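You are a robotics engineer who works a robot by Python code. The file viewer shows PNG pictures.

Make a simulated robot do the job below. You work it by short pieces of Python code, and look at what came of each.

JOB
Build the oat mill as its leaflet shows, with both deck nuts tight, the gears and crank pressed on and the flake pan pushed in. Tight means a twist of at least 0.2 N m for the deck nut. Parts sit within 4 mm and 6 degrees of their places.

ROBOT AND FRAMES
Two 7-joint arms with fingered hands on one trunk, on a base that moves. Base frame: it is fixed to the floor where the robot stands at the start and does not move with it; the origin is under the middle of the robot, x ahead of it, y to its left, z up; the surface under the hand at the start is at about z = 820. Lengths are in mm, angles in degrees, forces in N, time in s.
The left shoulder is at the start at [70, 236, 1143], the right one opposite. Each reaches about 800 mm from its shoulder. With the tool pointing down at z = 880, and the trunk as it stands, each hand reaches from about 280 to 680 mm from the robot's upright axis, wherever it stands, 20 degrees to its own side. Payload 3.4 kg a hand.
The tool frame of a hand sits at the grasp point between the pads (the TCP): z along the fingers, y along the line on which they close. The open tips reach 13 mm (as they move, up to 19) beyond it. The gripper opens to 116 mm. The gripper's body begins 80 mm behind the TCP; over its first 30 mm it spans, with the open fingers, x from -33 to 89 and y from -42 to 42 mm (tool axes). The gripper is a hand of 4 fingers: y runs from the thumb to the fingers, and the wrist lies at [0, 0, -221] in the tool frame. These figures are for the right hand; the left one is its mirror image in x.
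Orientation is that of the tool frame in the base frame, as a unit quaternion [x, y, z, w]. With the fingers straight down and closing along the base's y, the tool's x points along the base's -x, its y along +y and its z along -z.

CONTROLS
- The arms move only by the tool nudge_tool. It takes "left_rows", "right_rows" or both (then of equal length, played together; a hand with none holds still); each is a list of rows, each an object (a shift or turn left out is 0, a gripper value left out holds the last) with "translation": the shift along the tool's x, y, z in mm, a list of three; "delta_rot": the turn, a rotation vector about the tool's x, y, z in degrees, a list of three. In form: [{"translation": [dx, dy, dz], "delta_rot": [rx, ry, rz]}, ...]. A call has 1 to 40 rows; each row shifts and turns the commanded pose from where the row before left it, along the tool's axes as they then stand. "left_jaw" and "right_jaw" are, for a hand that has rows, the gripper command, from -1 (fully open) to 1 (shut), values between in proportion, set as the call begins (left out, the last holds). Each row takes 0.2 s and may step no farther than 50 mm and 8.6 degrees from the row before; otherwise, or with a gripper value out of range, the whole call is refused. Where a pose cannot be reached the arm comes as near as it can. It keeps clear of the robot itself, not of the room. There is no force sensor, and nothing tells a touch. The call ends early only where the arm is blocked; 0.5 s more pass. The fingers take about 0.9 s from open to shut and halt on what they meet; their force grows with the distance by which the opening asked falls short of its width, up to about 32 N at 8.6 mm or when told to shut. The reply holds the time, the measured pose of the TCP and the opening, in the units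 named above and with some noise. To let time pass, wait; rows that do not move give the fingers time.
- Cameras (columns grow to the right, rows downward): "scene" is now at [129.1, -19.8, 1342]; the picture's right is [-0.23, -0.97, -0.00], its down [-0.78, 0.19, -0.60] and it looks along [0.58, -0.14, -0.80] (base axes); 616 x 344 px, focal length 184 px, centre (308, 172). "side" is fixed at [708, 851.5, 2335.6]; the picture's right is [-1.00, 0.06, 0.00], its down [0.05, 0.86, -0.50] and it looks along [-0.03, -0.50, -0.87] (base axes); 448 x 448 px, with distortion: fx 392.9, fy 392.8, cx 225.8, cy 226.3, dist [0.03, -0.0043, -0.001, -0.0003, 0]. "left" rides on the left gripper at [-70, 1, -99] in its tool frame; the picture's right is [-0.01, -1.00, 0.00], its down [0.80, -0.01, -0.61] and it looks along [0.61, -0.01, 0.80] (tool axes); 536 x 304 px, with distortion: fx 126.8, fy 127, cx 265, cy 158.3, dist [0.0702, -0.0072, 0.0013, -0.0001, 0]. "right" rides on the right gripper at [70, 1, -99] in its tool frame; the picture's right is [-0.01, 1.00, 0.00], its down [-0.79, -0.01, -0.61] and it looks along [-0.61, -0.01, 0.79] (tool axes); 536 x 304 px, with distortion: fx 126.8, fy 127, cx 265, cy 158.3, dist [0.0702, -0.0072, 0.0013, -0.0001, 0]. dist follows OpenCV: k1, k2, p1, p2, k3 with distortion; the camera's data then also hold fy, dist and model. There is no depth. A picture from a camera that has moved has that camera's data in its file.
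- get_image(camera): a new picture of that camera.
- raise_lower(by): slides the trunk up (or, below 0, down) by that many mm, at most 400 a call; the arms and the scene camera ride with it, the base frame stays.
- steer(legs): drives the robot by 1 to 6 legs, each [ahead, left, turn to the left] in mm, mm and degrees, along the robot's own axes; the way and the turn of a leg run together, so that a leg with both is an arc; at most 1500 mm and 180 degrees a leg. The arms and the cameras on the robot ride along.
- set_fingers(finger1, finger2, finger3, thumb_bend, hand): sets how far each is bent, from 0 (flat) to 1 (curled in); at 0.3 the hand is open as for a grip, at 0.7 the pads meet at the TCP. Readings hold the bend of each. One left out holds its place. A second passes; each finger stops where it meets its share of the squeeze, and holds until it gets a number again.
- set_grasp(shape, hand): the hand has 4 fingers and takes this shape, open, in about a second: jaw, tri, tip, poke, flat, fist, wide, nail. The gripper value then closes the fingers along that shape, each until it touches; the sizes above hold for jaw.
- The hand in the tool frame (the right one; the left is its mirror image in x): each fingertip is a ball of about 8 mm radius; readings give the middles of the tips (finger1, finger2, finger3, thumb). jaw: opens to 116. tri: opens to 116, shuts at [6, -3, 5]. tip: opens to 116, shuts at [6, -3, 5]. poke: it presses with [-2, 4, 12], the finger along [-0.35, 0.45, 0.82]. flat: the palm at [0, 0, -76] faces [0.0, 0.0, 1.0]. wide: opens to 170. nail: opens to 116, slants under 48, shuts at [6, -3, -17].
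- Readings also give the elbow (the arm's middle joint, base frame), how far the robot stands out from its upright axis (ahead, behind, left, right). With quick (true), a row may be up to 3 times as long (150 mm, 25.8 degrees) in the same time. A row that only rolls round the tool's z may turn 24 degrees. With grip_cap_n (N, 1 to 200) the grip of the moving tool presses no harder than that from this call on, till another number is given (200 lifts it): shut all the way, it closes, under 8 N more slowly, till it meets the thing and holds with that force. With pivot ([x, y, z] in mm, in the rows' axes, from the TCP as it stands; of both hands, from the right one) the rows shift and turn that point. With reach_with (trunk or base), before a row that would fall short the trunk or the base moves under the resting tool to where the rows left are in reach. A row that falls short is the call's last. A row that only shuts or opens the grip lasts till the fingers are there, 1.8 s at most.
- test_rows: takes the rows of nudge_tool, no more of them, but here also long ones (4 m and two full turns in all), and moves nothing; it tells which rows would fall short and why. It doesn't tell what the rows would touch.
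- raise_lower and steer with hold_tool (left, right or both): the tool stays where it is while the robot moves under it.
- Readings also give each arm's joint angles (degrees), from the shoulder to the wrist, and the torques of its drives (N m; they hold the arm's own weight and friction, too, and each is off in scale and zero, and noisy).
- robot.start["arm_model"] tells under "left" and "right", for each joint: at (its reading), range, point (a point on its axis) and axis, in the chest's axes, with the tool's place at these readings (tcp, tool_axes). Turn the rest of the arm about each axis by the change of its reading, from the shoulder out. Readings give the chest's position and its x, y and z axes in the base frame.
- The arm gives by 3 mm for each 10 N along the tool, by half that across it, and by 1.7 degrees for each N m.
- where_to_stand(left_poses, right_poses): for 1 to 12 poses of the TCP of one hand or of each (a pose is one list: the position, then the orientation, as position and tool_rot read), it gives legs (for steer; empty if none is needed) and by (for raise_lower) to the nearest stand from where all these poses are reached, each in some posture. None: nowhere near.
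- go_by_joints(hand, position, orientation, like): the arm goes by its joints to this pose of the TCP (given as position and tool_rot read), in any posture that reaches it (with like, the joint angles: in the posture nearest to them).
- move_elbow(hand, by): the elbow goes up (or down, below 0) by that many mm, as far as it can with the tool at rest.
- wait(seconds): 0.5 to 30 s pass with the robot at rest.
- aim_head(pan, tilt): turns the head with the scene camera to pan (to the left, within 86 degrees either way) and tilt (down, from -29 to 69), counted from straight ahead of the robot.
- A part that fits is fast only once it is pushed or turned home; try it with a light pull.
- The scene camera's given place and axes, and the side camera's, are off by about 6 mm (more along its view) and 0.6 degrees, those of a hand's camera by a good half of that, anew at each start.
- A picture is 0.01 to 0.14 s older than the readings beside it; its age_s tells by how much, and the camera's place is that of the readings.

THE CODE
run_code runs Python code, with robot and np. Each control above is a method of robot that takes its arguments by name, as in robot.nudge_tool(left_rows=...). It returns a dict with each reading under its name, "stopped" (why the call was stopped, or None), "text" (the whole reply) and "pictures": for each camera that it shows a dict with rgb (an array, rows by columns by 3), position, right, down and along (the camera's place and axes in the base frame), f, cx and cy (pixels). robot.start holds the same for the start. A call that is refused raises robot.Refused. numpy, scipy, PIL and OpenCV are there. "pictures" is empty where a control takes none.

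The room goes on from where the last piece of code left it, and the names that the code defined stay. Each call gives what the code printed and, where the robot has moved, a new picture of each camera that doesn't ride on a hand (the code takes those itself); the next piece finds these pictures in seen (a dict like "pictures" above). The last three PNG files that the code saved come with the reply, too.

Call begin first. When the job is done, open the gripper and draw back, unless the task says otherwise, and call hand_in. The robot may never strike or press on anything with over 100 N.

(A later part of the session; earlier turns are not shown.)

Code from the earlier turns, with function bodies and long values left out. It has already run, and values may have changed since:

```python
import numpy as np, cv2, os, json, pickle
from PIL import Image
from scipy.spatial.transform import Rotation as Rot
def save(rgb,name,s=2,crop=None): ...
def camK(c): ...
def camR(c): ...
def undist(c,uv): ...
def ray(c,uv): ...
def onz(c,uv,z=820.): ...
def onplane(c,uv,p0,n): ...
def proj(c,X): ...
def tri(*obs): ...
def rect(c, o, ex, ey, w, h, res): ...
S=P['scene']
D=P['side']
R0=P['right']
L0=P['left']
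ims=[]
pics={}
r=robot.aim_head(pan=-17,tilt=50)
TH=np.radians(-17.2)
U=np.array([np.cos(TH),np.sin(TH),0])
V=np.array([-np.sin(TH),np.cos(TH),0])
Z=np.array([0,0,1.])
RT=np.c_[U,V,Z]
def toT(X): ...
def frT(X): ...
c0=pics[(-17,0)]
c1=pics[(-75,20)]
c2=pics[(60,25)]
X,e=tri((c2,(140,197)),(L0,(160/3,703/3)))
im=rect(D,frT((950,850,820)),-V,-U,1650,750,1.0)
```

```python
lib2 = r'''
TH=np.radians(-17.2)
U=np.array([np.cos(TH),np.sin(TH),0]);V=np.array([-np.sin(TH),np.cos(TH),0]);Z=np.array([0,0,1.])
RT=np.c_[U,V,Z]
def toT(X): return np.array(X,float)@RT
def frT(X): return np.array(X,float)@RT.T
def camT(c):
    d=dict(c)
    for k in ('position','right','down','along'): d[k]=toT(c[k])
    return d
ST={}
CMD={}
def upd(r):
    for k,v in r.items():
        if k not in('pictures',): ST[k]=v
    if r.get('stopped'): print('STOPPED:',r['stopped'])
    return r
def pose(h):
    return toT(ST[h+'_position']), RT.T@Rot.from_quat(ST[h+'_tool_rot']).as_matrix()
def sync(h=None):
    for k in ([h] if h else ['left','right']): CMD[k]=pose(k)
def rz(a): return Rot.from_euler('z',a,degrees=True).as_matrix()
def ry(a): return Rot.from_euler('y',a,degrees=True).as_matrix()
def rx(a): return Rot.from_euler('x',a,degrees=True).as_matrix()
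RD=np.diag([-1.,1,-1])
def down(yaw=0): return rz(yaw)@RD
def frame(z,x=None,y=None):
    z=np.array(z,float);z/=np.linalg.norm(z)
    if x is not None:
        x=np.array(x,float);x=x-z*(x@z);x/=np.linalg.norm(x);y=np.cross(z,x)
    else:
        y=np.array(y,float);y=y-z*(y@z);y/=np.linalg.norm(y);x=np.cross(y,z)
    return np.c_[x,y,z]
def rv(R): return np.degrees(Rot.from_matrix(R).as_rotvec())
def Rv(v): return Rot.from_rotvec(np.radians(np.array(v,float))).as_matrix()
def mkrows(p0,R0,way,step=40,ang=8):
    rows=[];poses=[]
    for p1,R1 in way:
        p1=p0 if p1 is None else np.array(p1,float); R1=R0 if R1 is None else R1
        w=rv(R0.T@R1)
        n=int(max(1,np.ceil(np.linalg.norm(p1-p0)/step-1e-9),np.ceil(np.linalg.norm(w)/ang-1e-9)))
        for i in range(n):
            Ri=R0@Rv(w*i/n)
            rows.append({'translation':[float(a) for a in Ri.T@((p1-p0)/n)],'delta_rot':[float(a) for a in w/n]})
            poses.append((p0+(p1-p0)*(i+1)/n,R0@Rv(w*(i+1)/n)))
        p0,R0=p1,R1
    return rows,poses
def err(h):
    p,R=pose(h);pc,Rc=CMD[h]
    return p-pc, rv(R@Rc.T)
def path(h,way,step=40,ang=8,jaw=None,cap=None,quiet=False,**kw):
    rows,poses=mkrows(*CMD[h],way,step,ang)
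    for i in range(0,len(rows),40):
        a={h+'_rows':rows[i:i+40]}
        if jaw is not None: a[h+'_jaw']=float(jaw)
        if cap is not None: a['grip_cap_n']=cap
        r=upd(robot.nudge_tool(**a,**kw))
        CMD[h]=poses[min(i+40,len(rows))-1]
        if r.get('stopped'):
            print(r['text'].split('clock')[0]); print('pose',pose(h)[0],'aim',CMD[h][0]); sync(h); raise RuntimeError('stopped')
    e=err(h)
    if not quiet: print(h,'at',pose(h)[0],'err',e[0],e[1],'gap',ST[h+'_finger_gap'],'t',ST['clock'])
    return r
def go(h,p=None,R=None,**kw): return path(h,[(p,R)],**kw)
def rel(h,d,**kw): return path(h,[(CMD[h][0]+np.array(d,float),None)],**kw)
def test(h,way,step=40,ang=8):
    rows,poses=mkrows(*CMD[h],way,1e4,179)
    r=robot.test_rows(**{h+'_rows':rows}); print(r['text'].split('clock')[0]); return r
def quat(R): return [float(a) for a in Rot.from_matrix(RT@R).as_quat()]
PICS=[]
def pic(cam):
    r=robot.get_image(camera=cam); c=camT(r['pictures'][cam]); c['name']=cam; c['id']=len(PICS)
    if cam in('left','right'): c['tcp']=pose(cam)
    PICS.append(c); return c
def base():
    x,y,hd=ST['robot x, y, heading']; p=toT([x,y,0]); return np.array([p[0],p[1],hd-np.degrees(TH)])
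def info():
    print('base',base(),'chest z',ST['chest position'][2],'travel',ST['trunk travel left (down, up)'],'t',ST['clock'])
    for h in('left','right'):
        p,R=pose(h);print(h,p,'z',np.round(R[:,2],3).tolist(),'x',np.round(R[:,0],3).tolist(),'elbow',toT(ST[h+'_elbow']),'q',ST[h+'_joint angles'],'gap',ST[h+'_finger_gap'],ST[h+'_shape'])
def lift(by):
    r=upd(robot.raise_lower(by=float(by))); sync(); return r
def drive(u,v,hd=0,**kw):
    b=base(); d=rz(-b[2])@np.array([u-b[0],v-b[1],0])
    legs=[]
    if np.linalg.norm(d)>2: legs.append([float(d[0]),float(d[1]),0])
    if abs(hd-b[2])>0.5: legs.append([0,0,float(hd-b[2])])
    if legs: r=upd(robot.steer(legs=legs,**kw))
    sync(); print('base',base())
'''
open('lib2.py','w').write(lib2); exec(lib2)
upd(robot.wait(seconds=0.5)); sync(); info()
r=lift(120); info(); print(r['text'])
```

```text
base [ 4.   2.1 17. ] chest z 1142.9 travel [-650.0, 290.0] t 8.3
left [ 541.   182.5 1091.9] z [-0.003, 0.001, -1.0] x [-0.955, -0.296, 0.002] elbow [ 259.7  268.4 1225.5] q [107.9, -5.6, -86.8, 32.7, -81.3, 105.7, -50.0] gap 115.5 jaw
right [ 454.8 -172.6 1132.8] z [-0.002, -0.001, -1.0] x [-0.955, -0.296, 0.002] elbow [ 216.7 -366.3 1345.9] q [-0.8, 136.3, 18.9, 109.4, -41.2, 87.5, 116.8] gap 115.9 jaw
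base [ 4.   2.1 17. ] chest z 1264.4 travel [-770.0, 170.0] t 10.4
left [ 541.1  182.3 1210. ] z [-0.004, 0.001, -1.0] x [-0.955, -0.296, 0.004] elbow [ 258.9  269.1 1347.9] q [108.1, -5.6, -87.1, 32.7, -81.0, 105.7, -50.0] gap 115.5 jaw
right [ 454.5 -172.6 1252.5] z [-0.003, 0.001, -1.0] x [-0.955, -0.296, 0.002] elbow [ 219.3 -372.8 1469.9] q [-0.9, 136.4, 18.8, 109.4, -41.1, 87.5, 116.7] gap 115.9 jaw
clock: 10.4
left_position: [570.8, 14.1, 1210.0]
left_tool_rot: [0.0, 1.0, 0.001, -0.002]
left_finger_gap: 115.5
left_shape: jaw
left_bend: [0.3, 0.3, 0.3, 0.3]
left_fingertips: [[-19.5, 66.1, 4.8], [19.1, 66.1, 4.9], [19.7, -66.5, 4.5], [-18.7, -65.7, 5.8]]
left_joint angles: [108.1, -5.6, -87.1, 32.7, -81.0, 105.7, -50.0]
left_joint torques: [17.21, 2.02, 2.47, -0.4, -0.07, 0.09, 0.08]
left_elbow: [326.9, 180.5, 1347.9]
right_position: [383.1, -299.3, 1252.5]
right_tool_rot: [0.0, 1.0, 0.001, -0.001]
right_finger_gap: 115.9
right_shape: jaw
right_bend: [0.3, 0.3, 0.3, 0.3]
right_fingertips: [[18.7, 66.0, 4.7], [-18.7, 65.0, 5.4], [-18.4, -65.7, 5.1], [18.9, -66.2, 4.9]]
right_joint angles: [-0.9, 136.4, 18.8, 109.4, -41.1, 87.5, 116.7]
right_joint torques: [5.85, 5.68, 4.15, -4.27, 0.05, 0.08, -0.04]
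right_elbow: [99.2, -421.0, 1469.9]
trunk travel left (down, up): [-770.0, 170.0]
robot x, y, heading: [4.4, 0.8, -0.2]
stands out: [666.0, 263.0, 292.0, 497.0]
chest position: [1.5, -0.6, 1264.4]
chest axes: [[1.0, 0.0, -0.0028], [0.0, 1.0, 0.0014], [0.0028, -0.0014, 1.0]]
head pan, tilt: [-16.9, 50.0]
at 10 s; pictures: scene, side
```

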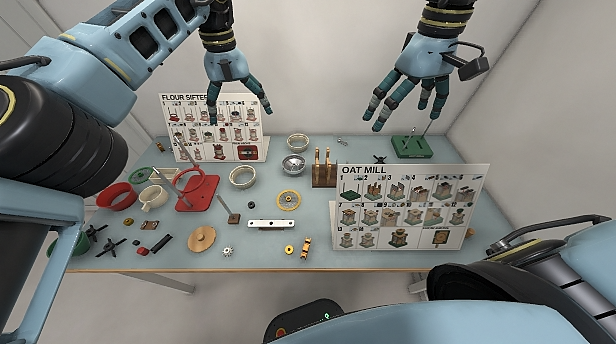

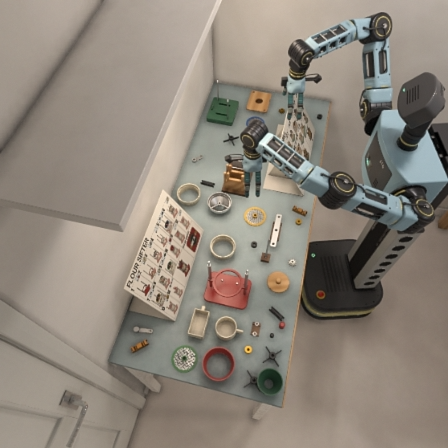

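```python
lib3 = r'''
from scipy.optimize import least_squares
AM=robot.start['arm_model']
def fkc(h,q):
    m=AM[h];R=np.eye(3);t=np.zeros(3);pts=[];axs=[]
    for i in range(7):
        a=np.array(m['axis'][i],float);a/=np.linalg.norm(a);p=np.array(m['point'][i],float)
        pts.append(R@p+t);axs.append(R@a)
        Ri=Rot.from_rotvec(a*np.radians(q[i]-m['at'][i])).as_matrix()
        t=R@(p-Ri@p)+t;R=R@Ri
    Rt=np.array(m['tool_axes'],float).T
    u,s,vt=np.linalg.svd(Rt);Rt=u@vt
    return R@np.array(m['tcp'])+t,R@Rt,np.array(pts),np.array(axs)
def chest(b=None,z=None):
    if b is None and z is None:
        return toT(ST['chest position']),RT.T@np.array(ST['chest axes']).T
    b=base() if b is None else b
    z=ST['chest position'][2] if z is None else z
    return np.array([b[0],b[1],z]),rz(b[2])
def fk(h,q=None,ch=None):
    q=ST[h+'_joint angles'] if q is None else q
    cp,cR=ch or chest()
    p,R,pts,axs=fkc(h,q)
    return cp+cR@p,cR@R,pts@cR.T+cp,axs@cR.T
def ik1(h,p,R,q0,ch=None,it=60):
    rg=np.array(AM[h]['range']);q=np.array(q0,float)
    for k in range(it):
        pp,RR,pts,axs=fk(h,q,ch)
        e=np.r_[(p-pp)/200,np.radians(rv(R@RR.T))]
        if np.linalg.norm(e)<2e-3: return q,True
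        J=np.vstack([np.cross(axs,pp-pts).T/200,axs.T])
        free=np.ones(7,bool)
        for _ in range(3):
            Jf=J*free
            dq=np.degrees(Jf.T@np.linalg.solve(Jf@Jf.T+0.003*np.eye(6),e))
            bad=((q>=rg[:,1]-2.01)&(dq>0))|((q<=rg[:,0]+2.01)&(dq<0))
            if not bad.any(): break
            free&=~bad
        m=np.abs(dq).max()
        if m>20: dq*=20/m
        q=np.clip(q+dq,rg[:,0]+2,rg[:,1]-2)
    return q,False
def iks(h,p,R,ch=None,n=30,seed=0):
    rg=np.array(AM[h]['range']);rs=np.random.RandomState(seed);out=[]
    for k in range(n):
        q0=rg[:,0]+(rg[:,1]-rg[:,0])*(0.15+0.7*rs.rand(7))
        q,ok=ik1(h,np.array(p,float),R,q0,ch)
        if ok:
            marg=np.minimum(q-rg[:,0],rg[:,1]-q).min()
            out.append((marg,q,fk(h,q,ch)[2][3]))
    out.sort(key=lambda a:-a[0])
    return out
def showik(*a,m=6,**k):
    o=iks(*a,**k)
    if not o: print('  none')
    for marg,q,el in o[:m]: print('  marg %.0f'%marg,q.round(0),'elbow',el.round(0))
    return o
def gj(h,p,R,like=None):
    a=dict(hand=h,position=[float(x) for x in frT(p)],orientation=quat(R))
    if like is not None: a['like']=[float(x) for x in like]
    r=upd(robot.go_by_joints(**a)); CMD[h]=(np.array(p,float),R)
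    e=err(h);print(h,'at',pose(h)[0],'err',e[0],e[1],'q',ST[h+'_joint angles'],'elbow',toT(ST[h+'_elbow']))
    if r.get('stopped'): sync(h); raise RuntimeError('stopped')
    return r
def shape(h,s):
    return upd(robot.set_grasp(shape=s,hand=h))
def wait(t=0.5): return upd(robot.wait(seconds=t))
def head(pan,tilt): return upd(robot.aim_head(pan=pan,tilt=tilt))
'''
open('lib3.py','w').write(lib3); exec(lib3)
for h in('left','right'):
    p,R,pts,axs=fk(h); print(p,pose(h)[0],rv(R@pose(h)[1].T),pts[3],toT(ST[h+'_elbow']))
    print(np.linalg.norm(pts[3]-pts[1]),np.linalg.norm(pts[5]-pts[3]))
drive(-80,0,0); info()
head(0,50)
```

```text
[ 535.   183.1 1214.3] [ 541.1  182.3 1210. ] [ 0.1 -0.2  0. ] [ 255.8  269.4 1349.5] [ 258.9  269.1 1347.9]
274.9997262246789 304.85740387340127
[ 449.5 -171.9 1254.8] [ 454.5 -172.6 1252.5] [-0.1 -0.   0. ] [ 217.8 -369.3 1468.4] [ 219.3 -372.8 1469.9]
274.9323134237975 304.8522643431289
base [-82.9  -3.1  -0.2]
base [-82.9  -3.1  -0.2] chest z 1263.3 travel [-770.0, 170.0] t 12.6
left [ 484.9   12.8 1212.2] z [-0.002, 0.002, -1.0] x [-1.0, 0.001, 0.002] elbow [ 243.6  178.2 1347.6] q [108.1, -5.5, -87.1, 32.8, -81.0, 105.7, -50.0] gap 115.5 jaw
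right [ 300.4 -300.5 1253.6] z [-0.0, 0.002, -1.0] x [-1.0, 0.001, 0.0] elbow [  18.7 -418.6 1466.4] q [-0.9, 136.4, 18.9, 109.3, -41.1, 87.5, 116.7] gap 115.9 jaw
at 14 s; pictures: scene, side
```

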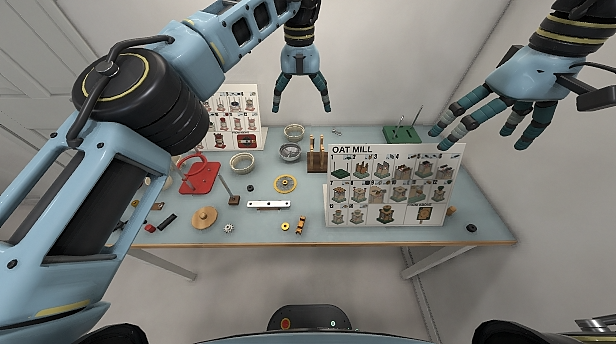

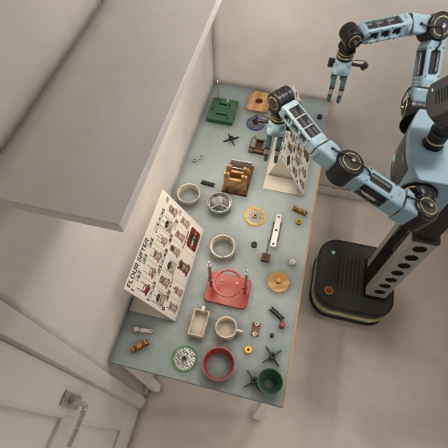

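```python
LB=np.array([330.,-67,820]);LS=np.array([141.,0,267]);LS/=np.linalg.norm(LS);LN=np.array([-LS[2],0,LS[0]])
def lpose(v,s,d=50,a=45):
    p=LB+LS*s+LN*d;p[1]=v
    a=np.radians(a)
    return p,frame([np.cos(a),0,-np.sin(a)],x=[np.sin(a),0,np.cos(a)])
for v in(-140,-420):
    for s in (176,45):
        print(v,s,lpose(v,s)[0]);showik('right',*lpose(v,s),n=16,m=4)
print('left')
for yaw in (0,180,90,-90):
    print(yaw);showik('left',[350,300,1200],down(yaw),n=16,m=4)
```

```text
-140 176 [ 368. -140.  999.]
  marg 7 [-14. -14. -19. 137. -24. -81.  92.] elbow [ -50. -162. 1001.]
  marg 7 [  1.  20. -31. 137.  -8. -90. 125.] elbow [  18. -318. 1001.]
  marg 7 [-14. -15. -19. 137. 156.  80. -88.] elbow [ -51. -160. 1001.]
  marg 7 [ 113.   37. -136.  137.   31.  -69. -151.] elbow [ 206. -387. 1334.]
-140 45 [ 306.8 -140.   883.1]
  marg 13 [  70.   44. -124.  131.    0.  -81. -156.] elbow [ 182. -411. 1176.]
  marg 13 [-14.  33. -40. 131. -21. -70. 144.] elbow [ -50. -369. 1024.]
  marg 11 [-37. -12. -17. 131. -24. -51.  96.] elbow [-153. -174. 1034.]
  marg 9 [-34.  -2. -20. 131. 155.  55. -73.] elbow [-144. -219. 1021.]
-420 176 [ 368. -420.  999.]
  marg 17 [ -40.   55.   33.  127. -131.   53.  -72.] elbow [ -89. -471. 1137.]
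  marg 17 [ -45.   59.   35.  127. -131.   49.  -68.] elbow [ -87. -481. 1157.]
  marg 17 [ 37. 106. -66. 127.  37. -25. 153.] elbow [ -36. -508. 1311.]
  marg 17 [-22.  34.  30. 127.  44. -69.  90.] elbow [ -74. -401. 1050.]
-420 45 [ 306.8 -420.   883.1]
  marg 22 [   2.  101.  -59.  122.  -28.  -27. -149.] elbow [   0. -511. 1289.]
  marg 22 [ -40.   25.   27.  122. -137.   46. -100.] elbow [-149. -364. 1059.]
  marg 21 [-22.  -2.  38. 122.  38. -65.  53.] elbow [ -97. -245. 1001.]
  marg 16 [-17. 104. -43. 122. 148.  29.  39.] elbow [  20. -508. 1301.]
left
0
  marg 21 [-25. 126.  38. 104. -57.  89. -57.] elbow [  83.  446. 1410.]
  marg 19 [-37. 120.  53. 104. 116. -96. 127.] elbow [  94.  460. 1378.]
  marg 16 [-20. 131.  30. 104. -52.  85. -60.] elbow [  75.  432. 1432.]
  marg 15 [-19. 132.  28. 104. 129. -84. 119.] elbow [  74.  429. 1436.]
180
  marg 17 [-20. 130.  30. 104. 127. -85. -60.] elbow [  76.  433. 1431.]
  marg 7 [ -59.  115.   81.  104.  108. -105.  -49.] elbow [ 112.  469. 1333.]
  marg 7 [-59. 115.  81. 104. -72. 105. 131.] elbow [ 112.  469. 1332.]
  marg 2 [ 102.   64.  -75.  104.  102. -113.  -47.] elbow [ 127.  468. 1298.]
90
  marg 21 [ -25.  126.   37.  104.  123.  -89. -147.] elbow [  81.  444. 1413.]
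  marg 20 [-24. 127.  36. 104. -56.  88.  32.] elbow [  80.  442. 1417.]
  marg 16 [ -20.  131.   29.  104.  128.  -84. -150.] elbow [  75.  431. 1434.]
  marg 11 [ 124.   64. -102.  104.  109. -104. -140.] elbow [ 110.  469. 1337.]
-90
  marg 15 [-19. 132.  28. 104. 129. -84.  29.] elbow [  74.  429. 1437.]
  marg 3 [ 103.   64.  -77.  104.  -78.  112. -137.] elbow [ 126.  468. 1301.]
  marg 3 [ 103.   64.  -77.  104.  -78.  112. -137.] elbow [ 126.  468. 1301.]
  marg 3 [ 102.   64.  -76.  104.  -78.  112. -137.] elbow [ 127.  468. 1300.]
at 14 s; pictures: none, as the robot has not moved
```

```python
drive(-170,-20,0)
b=base()
gj('left',[b[0]+400,b[1]+300,1220],down(0),like=[-20,128,35,104,-55,88,-58])
for v in(-140,-420):
    for s in (176,45):
        print(v,s,lpose(v,s)[0]);showik('right',*lpose(v,s),n=16,m=4)
p,R=lpose(-280,176,d=180);print(p);o=showik('right',p,R,n=20,m=10)
```

```text
base [-167.   -18.4   -0.1]
left at [ 233.8  282.1 1220.5] err [0.9 0.5 0.5] [0.1 0.1 0.2] q [-14.0, 125.2, 31.4, 109.3, -53.4, 90.5, -56.0] elbow [ -31.3  432.3 1420.3]
-140 176 [ 368. -140.  999.]
  marg 27 [ 21.  21. -36. 117.   2. -86. 131.] elbow [  16. -338. 1030.]
  marg 27 [ 22.  22. -37. 117.   3. -86. 132.] elbow [  18. -341. 1033.]
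  marg 6 [ 118.   24. -141.  117.   40.  -53. -151.] elbow [ 137. -347. 1366.]
  marg 5 [  4. -18. -13. 117. 158.  79. -87.] elbow [ -55. -164. 1009.]
-140 45 [ 306.8 -140.   883.1]
  marg 28 [ -0.  21. -37. 116. -14. -69. 135.] elbow [ -80. -337. 1003.]
  marg 14 [-15.  -9. -17. 116. -22. -59. 102.] elbow [-145. -204.  998.]
  marg 13 [  88.   30. -134.  116.   15.  -67. -148.] elbow [ 146. -372. 1238.]
  marg 6 [-16. -10. -16. 116. 158.  59. -79.] elbow [-146. -198.  999.]
-420 176 [ 368. -420.  999.]
  marg 32 [  78.   86.  -97.  112. -132.   35.  -42.] elbow [ -58. -525. 1252.]
  marg 32 [ -3.  50.   6. 112.  42. -62. 105.] elbow [ -83. -466. 1091.]
  marg 32 [ 15.  84. -32. 112.  49. -39. 133.] elbow [ -66. -524. 1228.]
  marg 32 [  -4.   70.   -5.  112. -132.   49.  -60.] elbow [ -79. -511. 1169.]
-420 45 [ 306.8 -420.   883.1]
  marg 33 [-14.  13.  23. 111.  31. -59.  72.] elbow [-138. -328. 1002.]
  marg 19 [ -22.   38.   11.  111. -145.   46.  -84.] elbow [-154. -425. 1056.]
  marg 17 [ -25.   54.    3.  111. -147.   38.  -65.] elbow [-142. -475. 1107.]
  marg 16 [ -25.   58.    1.  111. -148.   36.  -61.] elbow [-137. -485. 1120.]
[ 253.  -280.  1059.7]
  none
at 20 s; pictures: scene, side
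```

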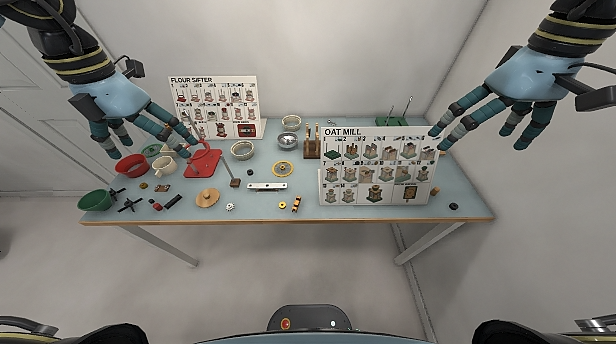

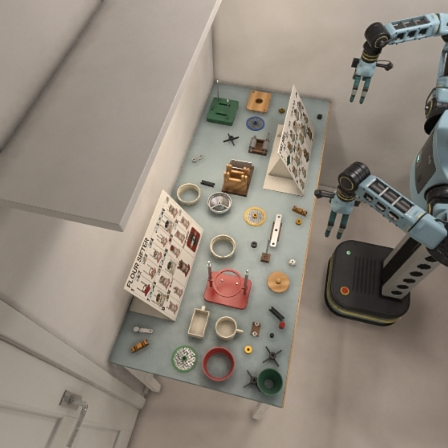

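```python
p0=CMD['right'][0].copy()
p,R=lpose(-280,176,d=50)
way=[(p0,down(90)),(p0,down(180)),(np.array([380,-300,1200]),R),(lpose(-280,200,d=100)[0],R),(p,R)]
test('right',way)
way2=[(p0,down(-90)),(p0,down(180))]+way[2:]
test('right',way2)
```

```text
every row is in reach
right fingertips at the last pose, as now bent (base frame): [[266.0, -442.0, 1011.0], [240.0, -434.0, 984.0], [279.0, -308.0, 984.0], [304.0, -315.0, 1011.0]]
right hand would fall short: row 1, 2, 3, 4, 5 (row 1: joint 2, 7 at its end (1 is at the shoulder); short by 2.0 mm and 25.0 degrees; another posture of the arm reaches the last pose; with reach_with the robot looks for a place from which the rows are in reach)
right fingertips at the last pose, as now bent (base frame): [[266.0, -442.0, 1011.0], [240.0, -434.0, 984.0], [279.0, -308.0, 984.0], [304.0, -315.0, 1011.0]]
at 20 s; pictures: scene, side
```

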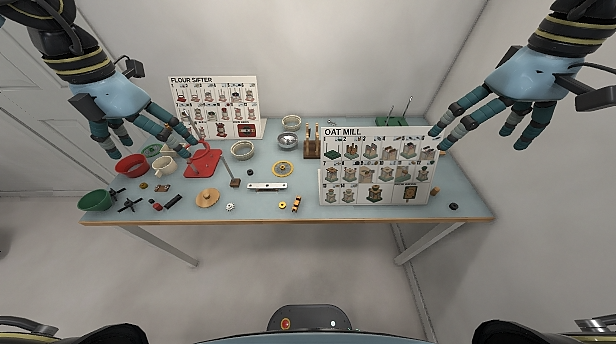

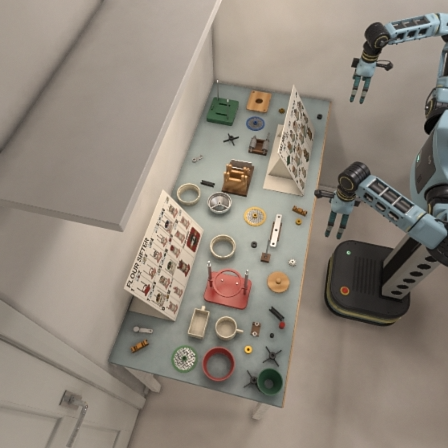

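```python
path('right',way[:4]); info()
c=pic('right'); save(c['rgb'],'a.png',3)
def lrect(c,v0,v1,s0,s1,res=0.25):
    o=LB+LS*s1;o[1]=v0
    return rect(c,o,[0,-1,0],-LS,v0-v1,s1-s0,res)
Image.fromarray(lrect(c,-60,-505,0,310,0.3)).save('b.png')
```

```text
right at [ 334.8 -275.8 1044.5] err [-0.1  4.2  0.9] [-0.  -0.1 -0.1] gap 115.9 t 28.1
base [-167.1  -18.4   -0.1] chest z 1261.3 travel [-769.0, 171.0] t 28.1
left [ 233.6  282.1 1221. ] z [-0.002, 0.002, -1.0] x [-1.0, -0.003, 0.002] elbow [ -35.   429.5 1421. ] q [-13.8, 125.3, 31.5, 109.1, -53.2, 90.9, -56.0] gap 115.5 jaw
right [ 334.8 -275.8 1044.5] z [0.708, -0.002, -0.706] x [0.706, -0.001, 0.708] elbow [  13.  -500.1 1327.5] q [-48.5, 114.4, 32.5, 133.2, -141.6, 51.7, -2.6] gap 115.9 jaw
at 28 s; pictures: scene, side, a.png, b.png
```

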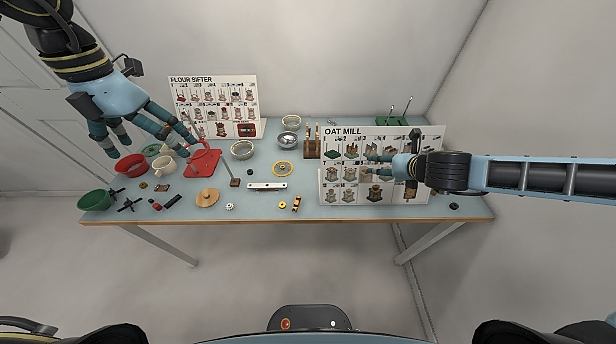

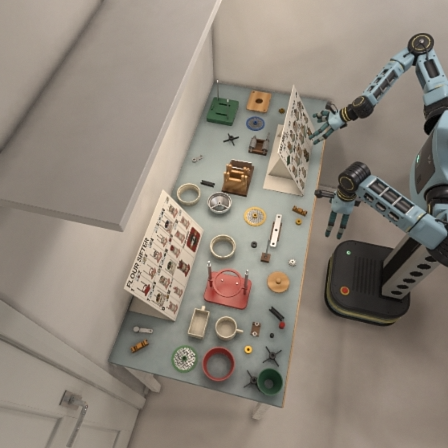

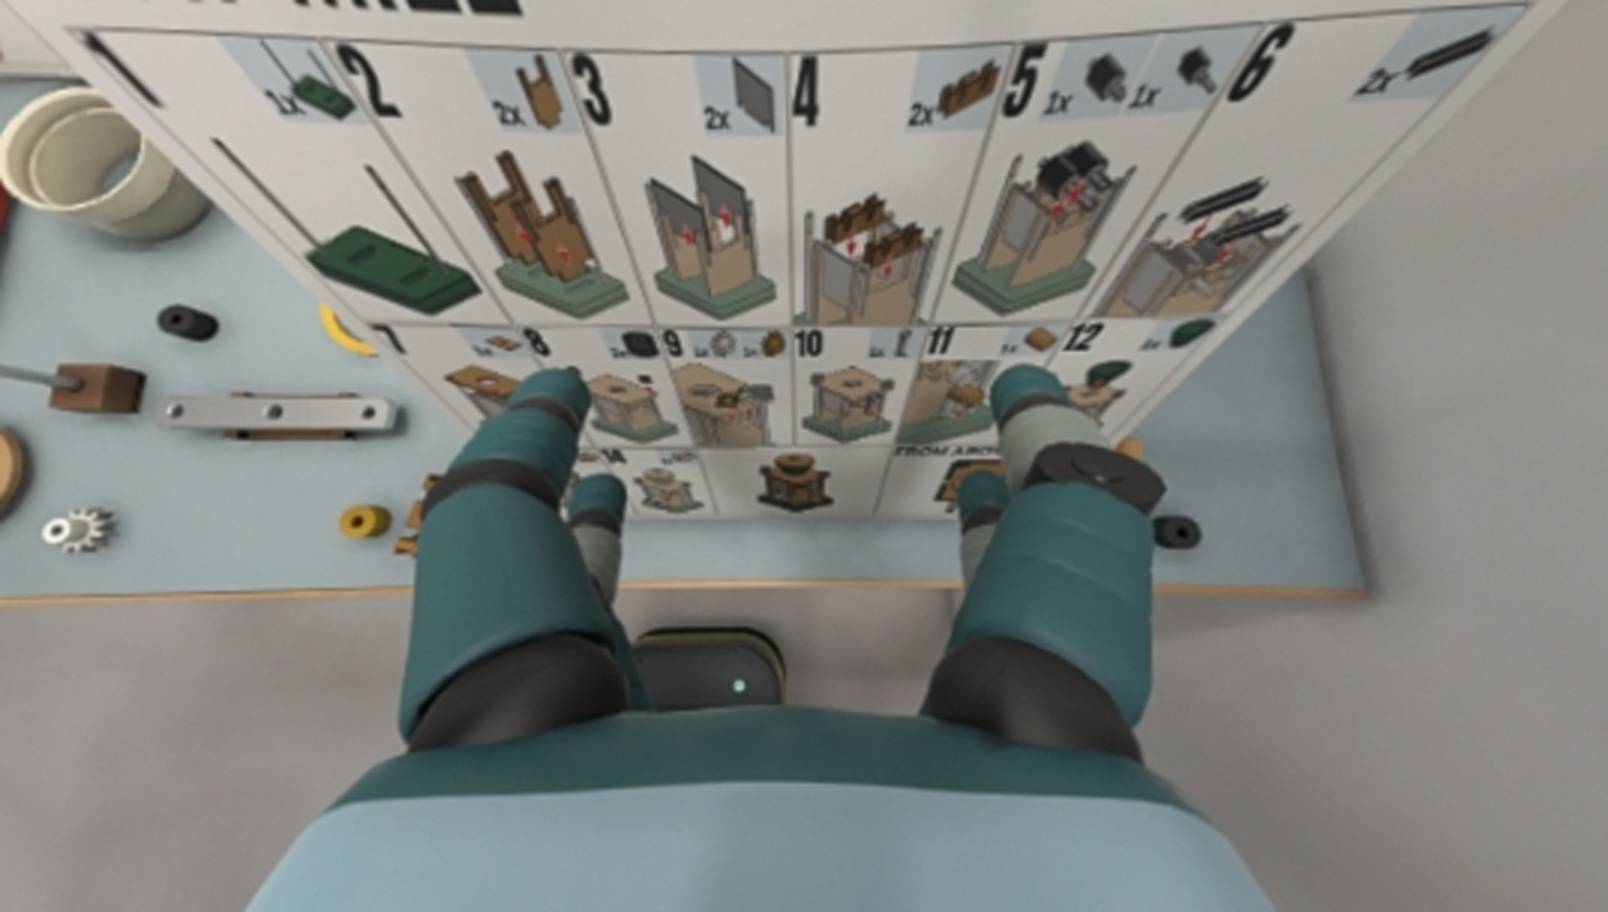

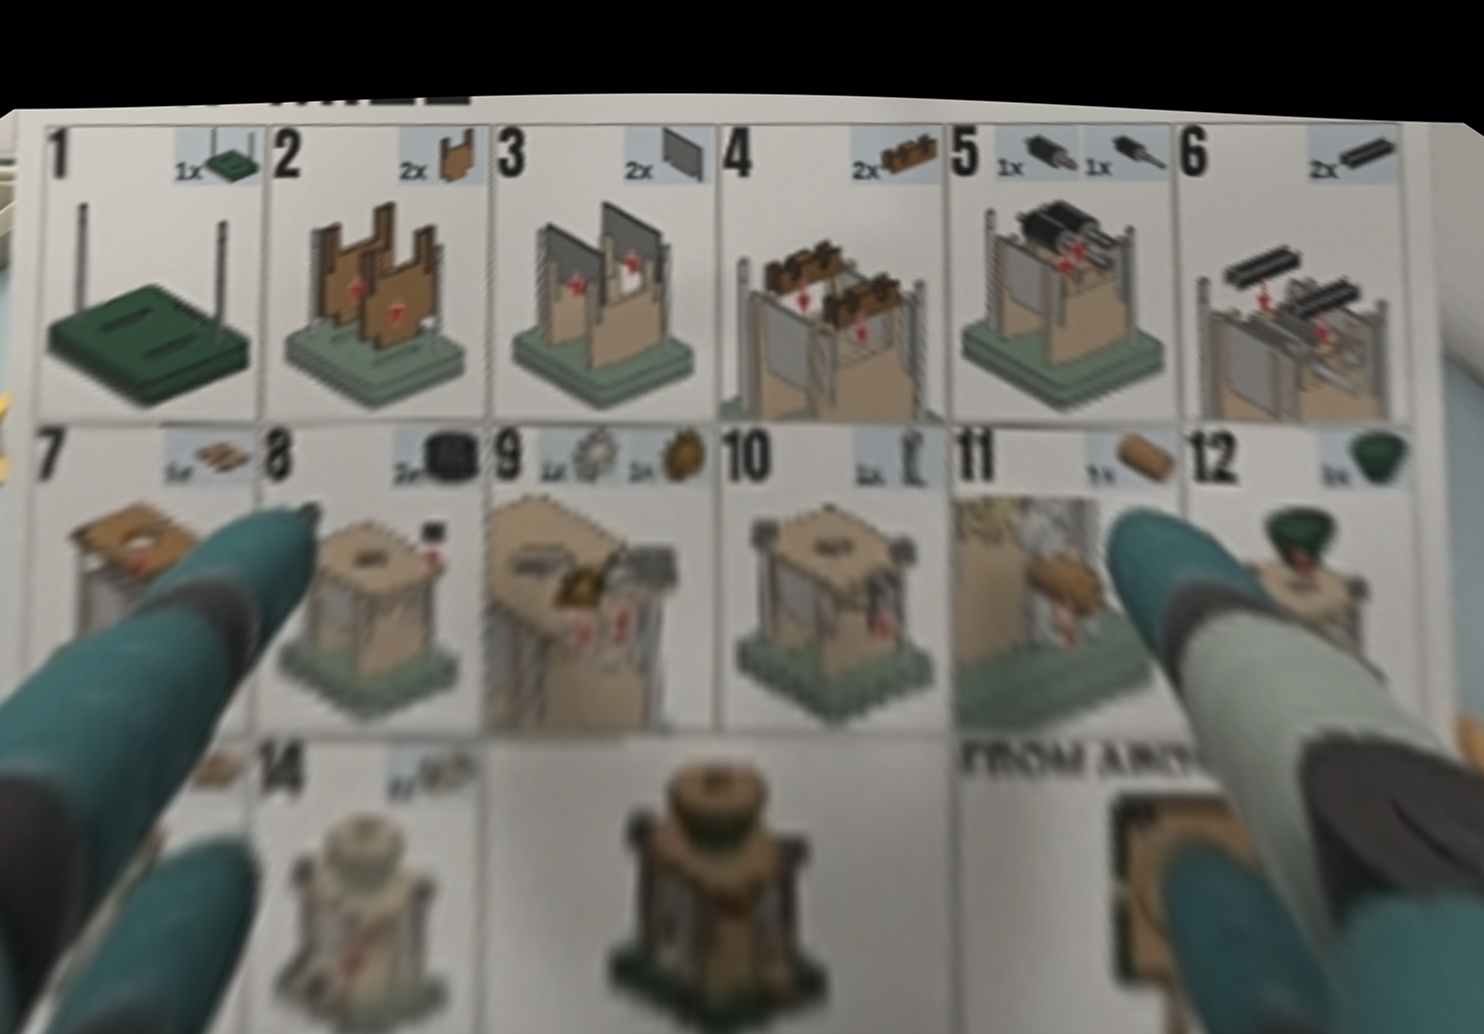

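```python
sync()
cols=[-107,-175,-242,-310,-378,-446]
LP={}
for i,v in enumerate(cols):
    go('right',*lpose(v,194,d=44,a=50),quiet=(i>0))
    LP[i+1]=[pic('right') for k in range(3)]
def cell(n,v,s0,s1,res=0.15,w=35):
    return np.mean([lrect(c,v+w,v-w,s0,s1,res).astype(float) for c in LP[n]],0)
def enh(im,g=1.25):
    im=np.array(im,float);b=cv2.GaussianBlur(im,(0,0),4)
    return np.clip((im+0.8*(im-b))*g,0,255).astype(np.uint8)
Image.fromarray(enh(np.hstack([cell(i+1,cols[i],182,274,0.12) for i in range(3)]))).save('a.png')
Image.fromarray(enh(np.hstack([cell(i+1,cols[i],182,274,0.12) for i in range(3,6)]))).save('b.png')
info()
```

```text
right at [ 370.6 -145.7 1016.1] err [-11.1 -38.7   4. ] [-0.  -1.2 -0. ] gap 115.9 t 29.5
base [-167.1  -18.4   -0.1] chest z 1263.9 travel [-769.0, 171.0] t 34.8
left [ 233.2  281.4 1220.6] z [-0.002, 0.002, -1.0] x [-1.0, -0.003, 0.002] elbow [ -34.4  431.5 1420.9] q [-13.9, 125.1, 31.3, 109.5, -53.4, 90.5, -55.9] gap 115.5 jaw
right [ 368.6 -485.  1016.9] z [0.66, 0.006, -0.751] x [0.751, -0.0, 0.66] elbow [ -35.7 -508.7 1349.4] q [-22.2, 113.4, -8.0, 103.7, -99.6, 16.3, -55.8] gap 115.9 jaw
at 35 s; pictures: scene, side, a.png, b.png
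```

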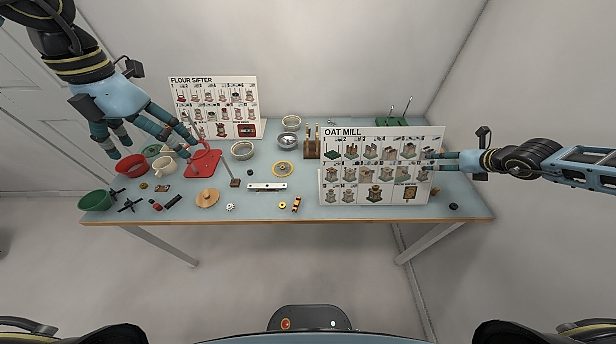

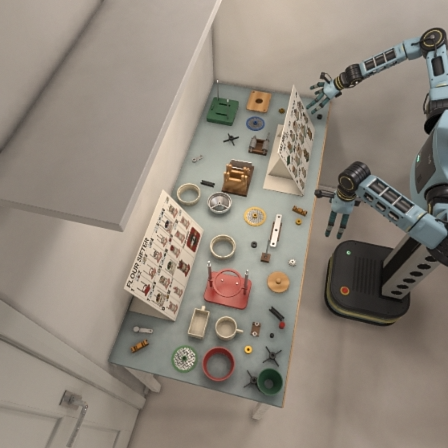

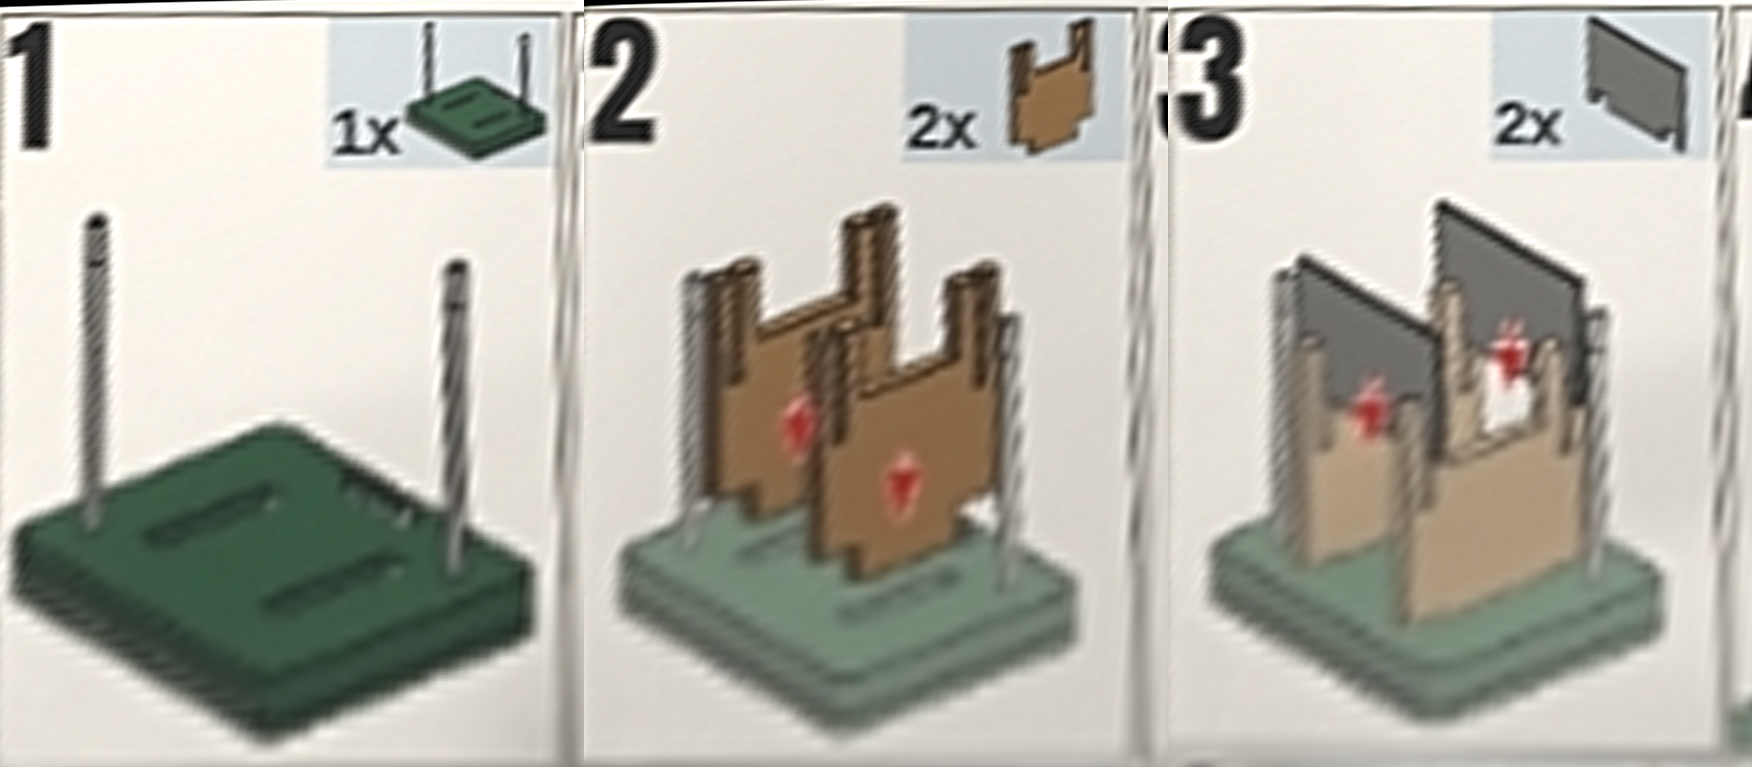

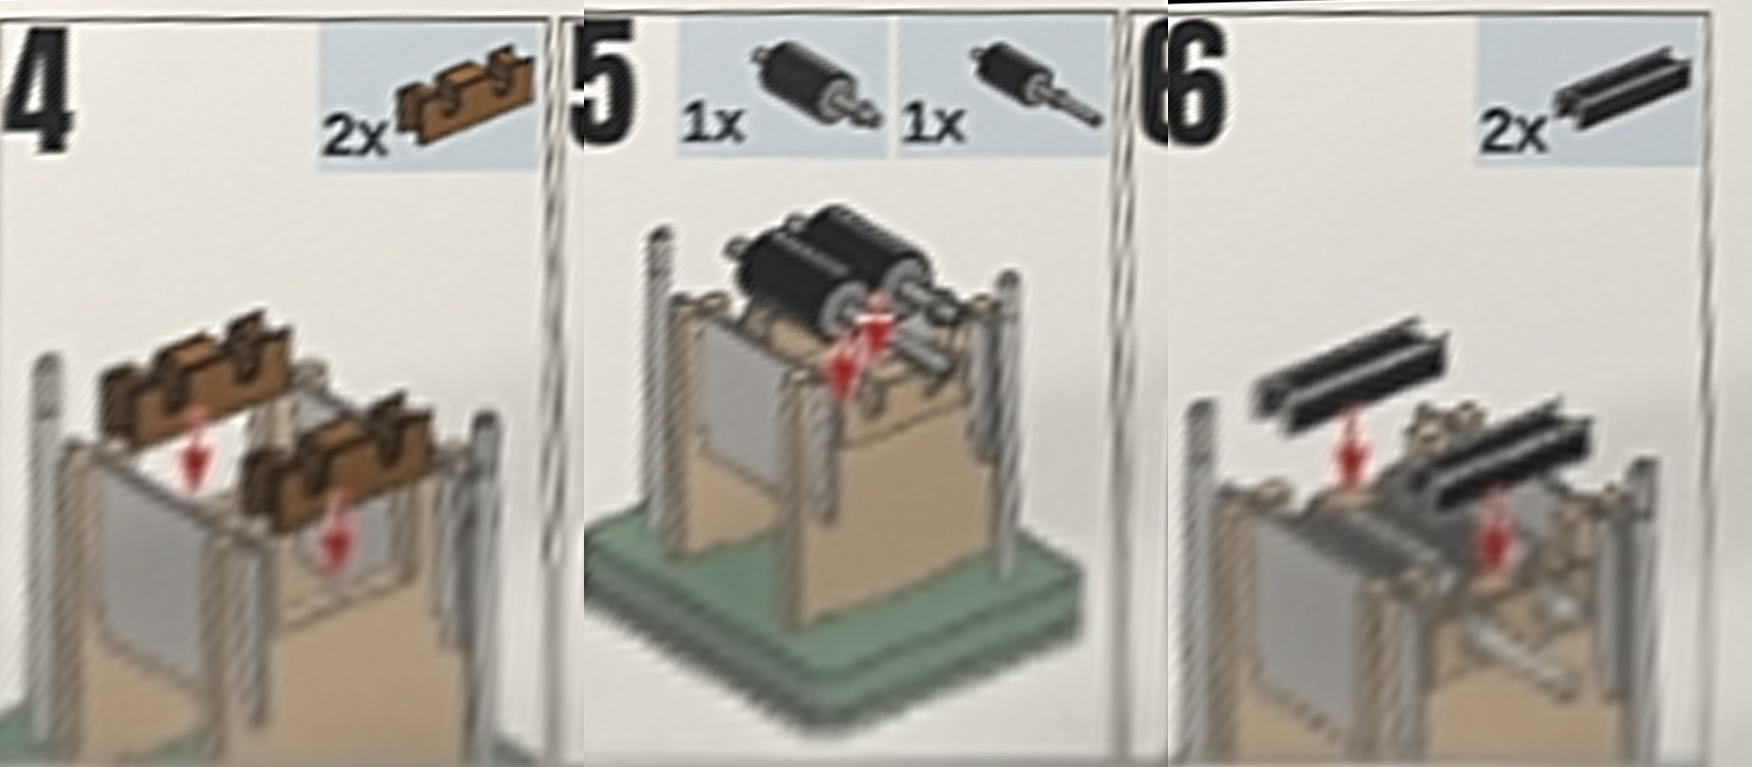

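```python
lib4 = r'''
KEYS=('clock','left_','right_','trunk travel','robot x','stands out','chest ','head pan')
def extra(r): return '\n'.join(l for l in r['text'].split('\n') if l.strip() and not l.startswith(KEYS))
def path(h,way,step=40,ang=8,jaw=None,cap=None,quiet=False,s=False,tol=6,**kw):
    if s: sync(h)
    rows,poses=mkrows(*CMD[h],way,step,ang)
    for i in range(0,len(rows),40):
        a={h+'_rows':rows[i:i+40]}
        if jaw is not None: a[h+'_jaw']=float(jaw)
        if cap is not None: a['grip_cap_n']=cap
        r=upd(robot.nudge_tool(**a,**kw))
        CMD[h]=poses[min(i+40,len(rows))-1]
        x=extra(r); e=err(h)
        if x and not quiet: print('>>',x)
        if r.get('stopped') or 'short' in x or np.linalg.norm(e[0])>tol:
            print('>>',x); print('pose',pose(h)[0],'aim',CMD[h][0],'err',e[0],e[1],'q',ST[h+'_joint angles']); sync(h); raise RuntimeError('stopped or short')
    if not quiet: print(h,'at',pose(h)[0],'err',e[0],e[1],'gap',ST[h+'_finger_gap'],'t',ST['clock'])
    return r
def test(h,way):
    rows,poses=mkrows(*CMD[h],way,1e4,179)
    r=robot.test_rows(**{h+'_rows':rows}); x='\n'.join(l for l in r['text'].split('\n') if 'fingertips at' not in l); print(x); return 'every row is in reach' in x
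'''
open('lib4.py','w').write(lib4); exec(lib4)
sync()
test('right',[lpose(v,104,d=44,a=50) for v in cols[::-1]]+[lpose(v,36,d=44,a=45) for v in cols])
for v in cols[::-1]:
    go('right',*lpose(v,104,d=44,a=50),s=True)
    LP[7+cols.index(v)]=[pic('right') for k in range(3)]
```

```text
right hand would fall short: row 5, 6, 7, 8, 9, 10, 11, 12 (row 5: joint 1, 2 at its end (1 is at the shoulder); short by 31.0 mm and 0.0 degrees; another posture of the arm reaches the last pose; with reach_with the robot looks for a place from which the rows are in reach)
>> right joints allow a turn about the tool's z of: [210.0, -180.0]
right at [ 342.  -446.8  936.1] err [ 2.4 -0.8  3.6] [0.2 0.1 0.3] gap 115.9 t 36.0
>> right joints allow a turn about the tool's z of: [180.0, -190.0]
right at [ 339.  -375.9  934.7] err [-0.7  2.1  2.2] [-0.5  0.2 -0.5] gap 115.9 t 37.0
>> right joints allow a turn about the tool's z of: [160.0, -200.0]
right at [ 342.3 -313.4  932.5] err [ 2.6 -3.4 -0. ] [ 0.1 -0.5  0.1] gap 115.9 t 38.0
>> right joints allow a turn about the tool's z of: [140.0, -210.0]
right at [ 336.2 -242.4  928.9] err [-3.4 -0.4 -3.6] [ 0.   0.3 -0.2] gap 115.9 t 39.0
>> right hand out of reach, approached as far as the arm can: row 2 (row 2: joint 1, 2 at its end (1 is at the shoulder); short by 34.0 mm and 0.0 degrees)
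right joints allow a turn about the tool's z of: [140.0, -200.0]
>> right hand out of reach, approached as far as the arm can: row 2 (row 2: joint 1, 2 at its end (1 is at the shoulder); short by 34.0 mm and 0.0 degrees)
right joints allow a turn about the tool's z of: [140.0, -200.0]
pose [ 340.6 -208.1  932.7] aim [ 339.7 -175.   932.5] err [  0.9 -33.1   0.2] [ 0.1  0.3 -0. ] q [-66.4, 146.4, 30.5, 120.0, -151.9, 47.9, 30.4]
Traceback (most recent call last):
  File "code13", line 28, in <module>
    go('right',*lpose(v,104,d=44,a=50),s=True)
    ~~^^^^^^^^^^^^^^^^^^^^^^^^^^^^^^^^^^^^^^^^
RuntimeError: stopped or short
at 40 s; pictures: scene, side
```

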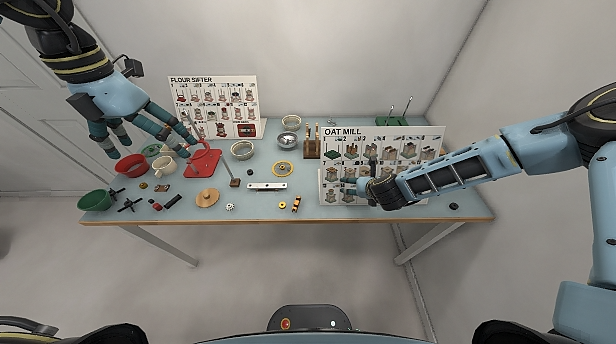

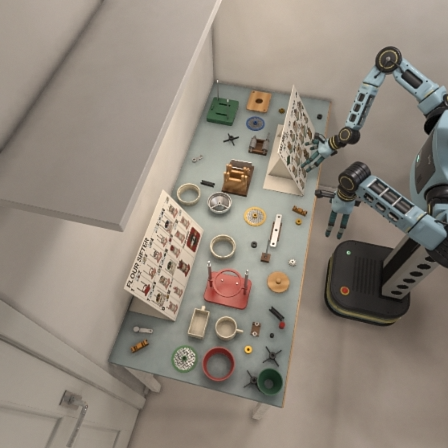

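```python
print(LP.keys()); info()
Image.fromarray(enh(np.hstack([cell(i+7,cols[i],88,184,0.12) for i in range(3)]))).save('a.png')
Image.fromarray(enh(np.hstack([cell(i+7,cols[i],88,184,0.12) for i in range(3,6)]))).save('b.png')
```

```text
dict_keys([1, 2, 3, 4, 5, 6, 12, 11, 10, 9])
base [-167.1  -18.4   -0.1] chest z 1261.5 travel [-769.0, 171.0] t 40.0
left [ 232.8  281.  1219.7] z [-0.002, 0.002, -1.0] x [-1.0, -0.003, 0.002] elbow [ -33.7  433.  1420.6] q [-14.4, 124.5, 32.3, 109.4, -53.8, 91.3, -55.6] gap 115.5 jaw
right [ 340.6 -208.1  932.7] z [0.639, 0.001, -0.769] x [0.769, -0.001, 0.639] elbow [ 124.6 -396.9 1335.2] q [-66.4, 146.4, 30.5, 120.0, -151.9, 47.9, 30.4] gap 115.9 jaw
Traceback (most recent call last):
  File "code14", line 3, in <module>
    Image.fromarray(enh(np.hstack([cell(i+7,cols[i],88,184,0.12) for i in range(3)]))).save('a.png')
                                   ~~~~^^^^^^^^^^^^^^^^^^^^^^^^^
  File "code12", line 9, in cell
    return np.mean([lrect(c,v+w,v-w,s0,s1,res).astype(float) for c in LP[n]],0)
                                                                      ~~^^^
KeyError: 7
at 40 s; pictures: none, as the robot has not moved
```

```python
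def elbow(h,by):
    r=upd(robot.move_elbow(hand=h,by=float(by))); print(extra(r)); print('elbow',toT(ST[h+'_elbow']),'q',ST[h+'_joint angles'],'pos',pose(h)[0])
go('right',*lpose(-300,104,d=80,a=50))
elbow('right',-230)
test('right',[lpose(v,104,d=44,a=50) for v in cols[1::-1]]+[lpose(v,36,d=44,a=45) for v in cols])
for k in range(4):
    wait(0.5); print(pose('right')[0],ST['chest position'])
```

```text
>> right joints allow a turn about the tool's z of: [170.0, -200.0]
right at [ 307.4 -300.6  949.8] err [-0.4 -0.6  0.5] [ 0.1 -0.2  0.2] gap 115.9 t 41.2
right hand out of reach, approached as far as the arm can: row 1
elbow [  17.8 -505.9 1290.6] q [-65.9, 112.1, 32.2, 128.1, -156.2, 46.8, 2.5] pos [ 307.6 -301.   950. ]
right hand would fall short: row 1, 2, 3, 4, 5, 6, 7, 8 (row 1: joint 1, 2 at its end (1 is at the shoulder); short by 27.0 mm and 0.0 degrees; another posture of the arm reaches the last pose; with reach_with the robot looks for a place from which the rows are in reach)
[ 307.6 -300.7  950. ] [-165.9, 31.2, 1265.4]
[ 307.7 -300.7  950. ] [-165.8, 31.3, 1265.4]
[ 307.7 -300.7  950. ] [-165.8, 31.3, 1265.4]
[ 307.7 -300.7  950. ] [-165.8, 31.3, 1265.4]
at 44 s; pictures: scene, side
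```

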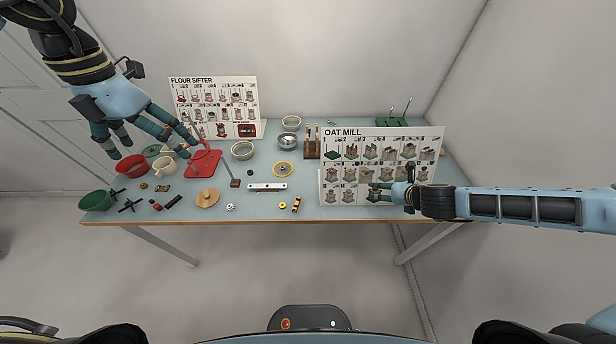

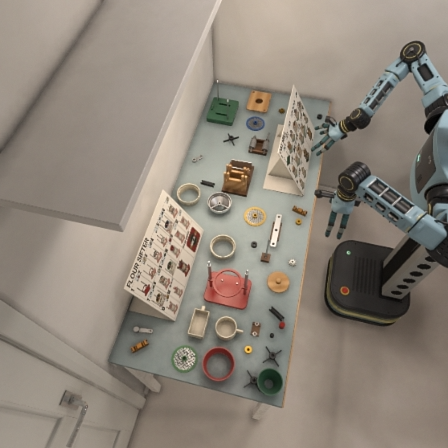

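```python
drive(-167,150,0); wait(0.5); sync(); info()
test('right',[lpose(v,104,d=44,a=50) for v in cols[:2]]+[lpose(v,38,d=44,a=45) for v in cols[1::-1]]+[lpose(v,38,d=44,a=45) for v in (-210,-290,-350)])
```

```text
base [-172.   149.9   -0.2]
base [-172.   149.9   -0.2] chest z 1265.4 travel [-772.0, 168.0] t 46.7
left [ 233.9  450.7 1220. ] z [-0.002, -0.0, -1.0] x [-1.0, -0.009, 0.002] elbow [ -34.7  603.1 1422.1] q [-14.6, 124.4, 32.2, 109.6, -54.1, 90.9, -55.5] gap 115.5 jaw
right [ 310.1 -129.9  948.8] z [0.645, 0.004, -0.764] x [0.764, 0.004, 0.645] elbow [  16.8 -334.  1289.5] q [-65.9, 111.9, 32.2, 128.1, -156.4, 46.7, 2.5] gap 115.9 jaw
right hand would fall short: row 3, 4, 5, 6, 7 (row 3: joint 1, 5 at its end (1 is at the shoulder); short by 46.0 mm and 3.0 degrees; another posture of the arm reaches the last pose; with reach_with the robot looks for a place from which the rows are in reach)
at 47 s; pictures: scene, side
```

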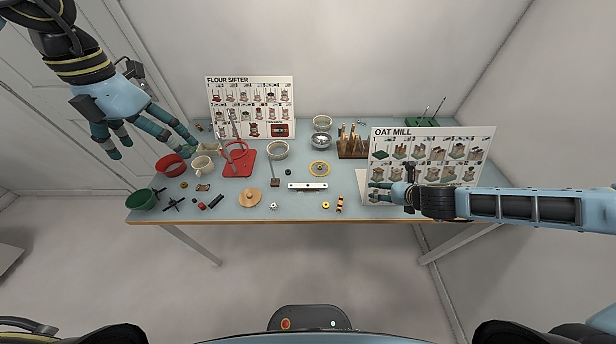

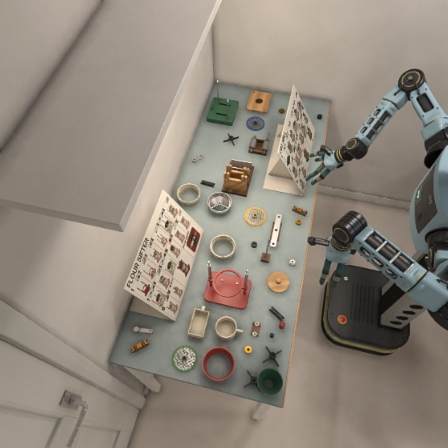

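```python
for v in cols[:2]:
    go('right',*lpose(v,104,d=44,a=50),quiet=True); wait(0.5)
    LP[7+cols.index(v)]=[pic('right') for k in range(3)]
Image.fromarray(enh(np.hstack([cell(i+7,cols[i],88,184,0.12) for i in range(3)]))).save('a.png')
Image.fromarray(enh(np.hstack([cell(i+7,cols[i],88,184,0.12) for i in range(3,6)]))).save('b.png')
go('right',*lpose(-175,150,d=60,a=47))
lift(-100); info()
ok=test('right',[lpose(v,38,d=44,a=45) for v in (-175,-107,-175,-275,-350,-400)])
```

```text
>> right joints allow a turn about the tool's z of: [180.0, -200.0]
right at [ 343.7 -176.3  980.5] err [-3.3 -1.3 -0.2] [-0.  -0.1 -0.3] gap 115.9 t 50.8
base [-172.   149.9   -0.2] chest z 1164.2 travel [-672.0, 268.0] t 52.8
left [ 231.8  451.8 1121.2] z [-0.0, 0.002, -1.0] x [-1.0, -0.005, 0.0] elbow [ -34.8  600.6 1319.5] q [-14.5, 124.7, 32.1, 109.4, -53.8, 90.9, -55.7] gap 115.5 jaw
right [ 344.  -175.   881.7] z [0.684, -0.007, -0.73] x [0.73, -0.001, 0.684] elbow [  15.4 -328.1 1240.4] q [-44.3, 117.5, 12.3, 123.4, -154.2, 35.4, 6.3] gap 116.0 jaw
every row is in reach
at 53 s; pictures: scene, side, a.png, b.png
```

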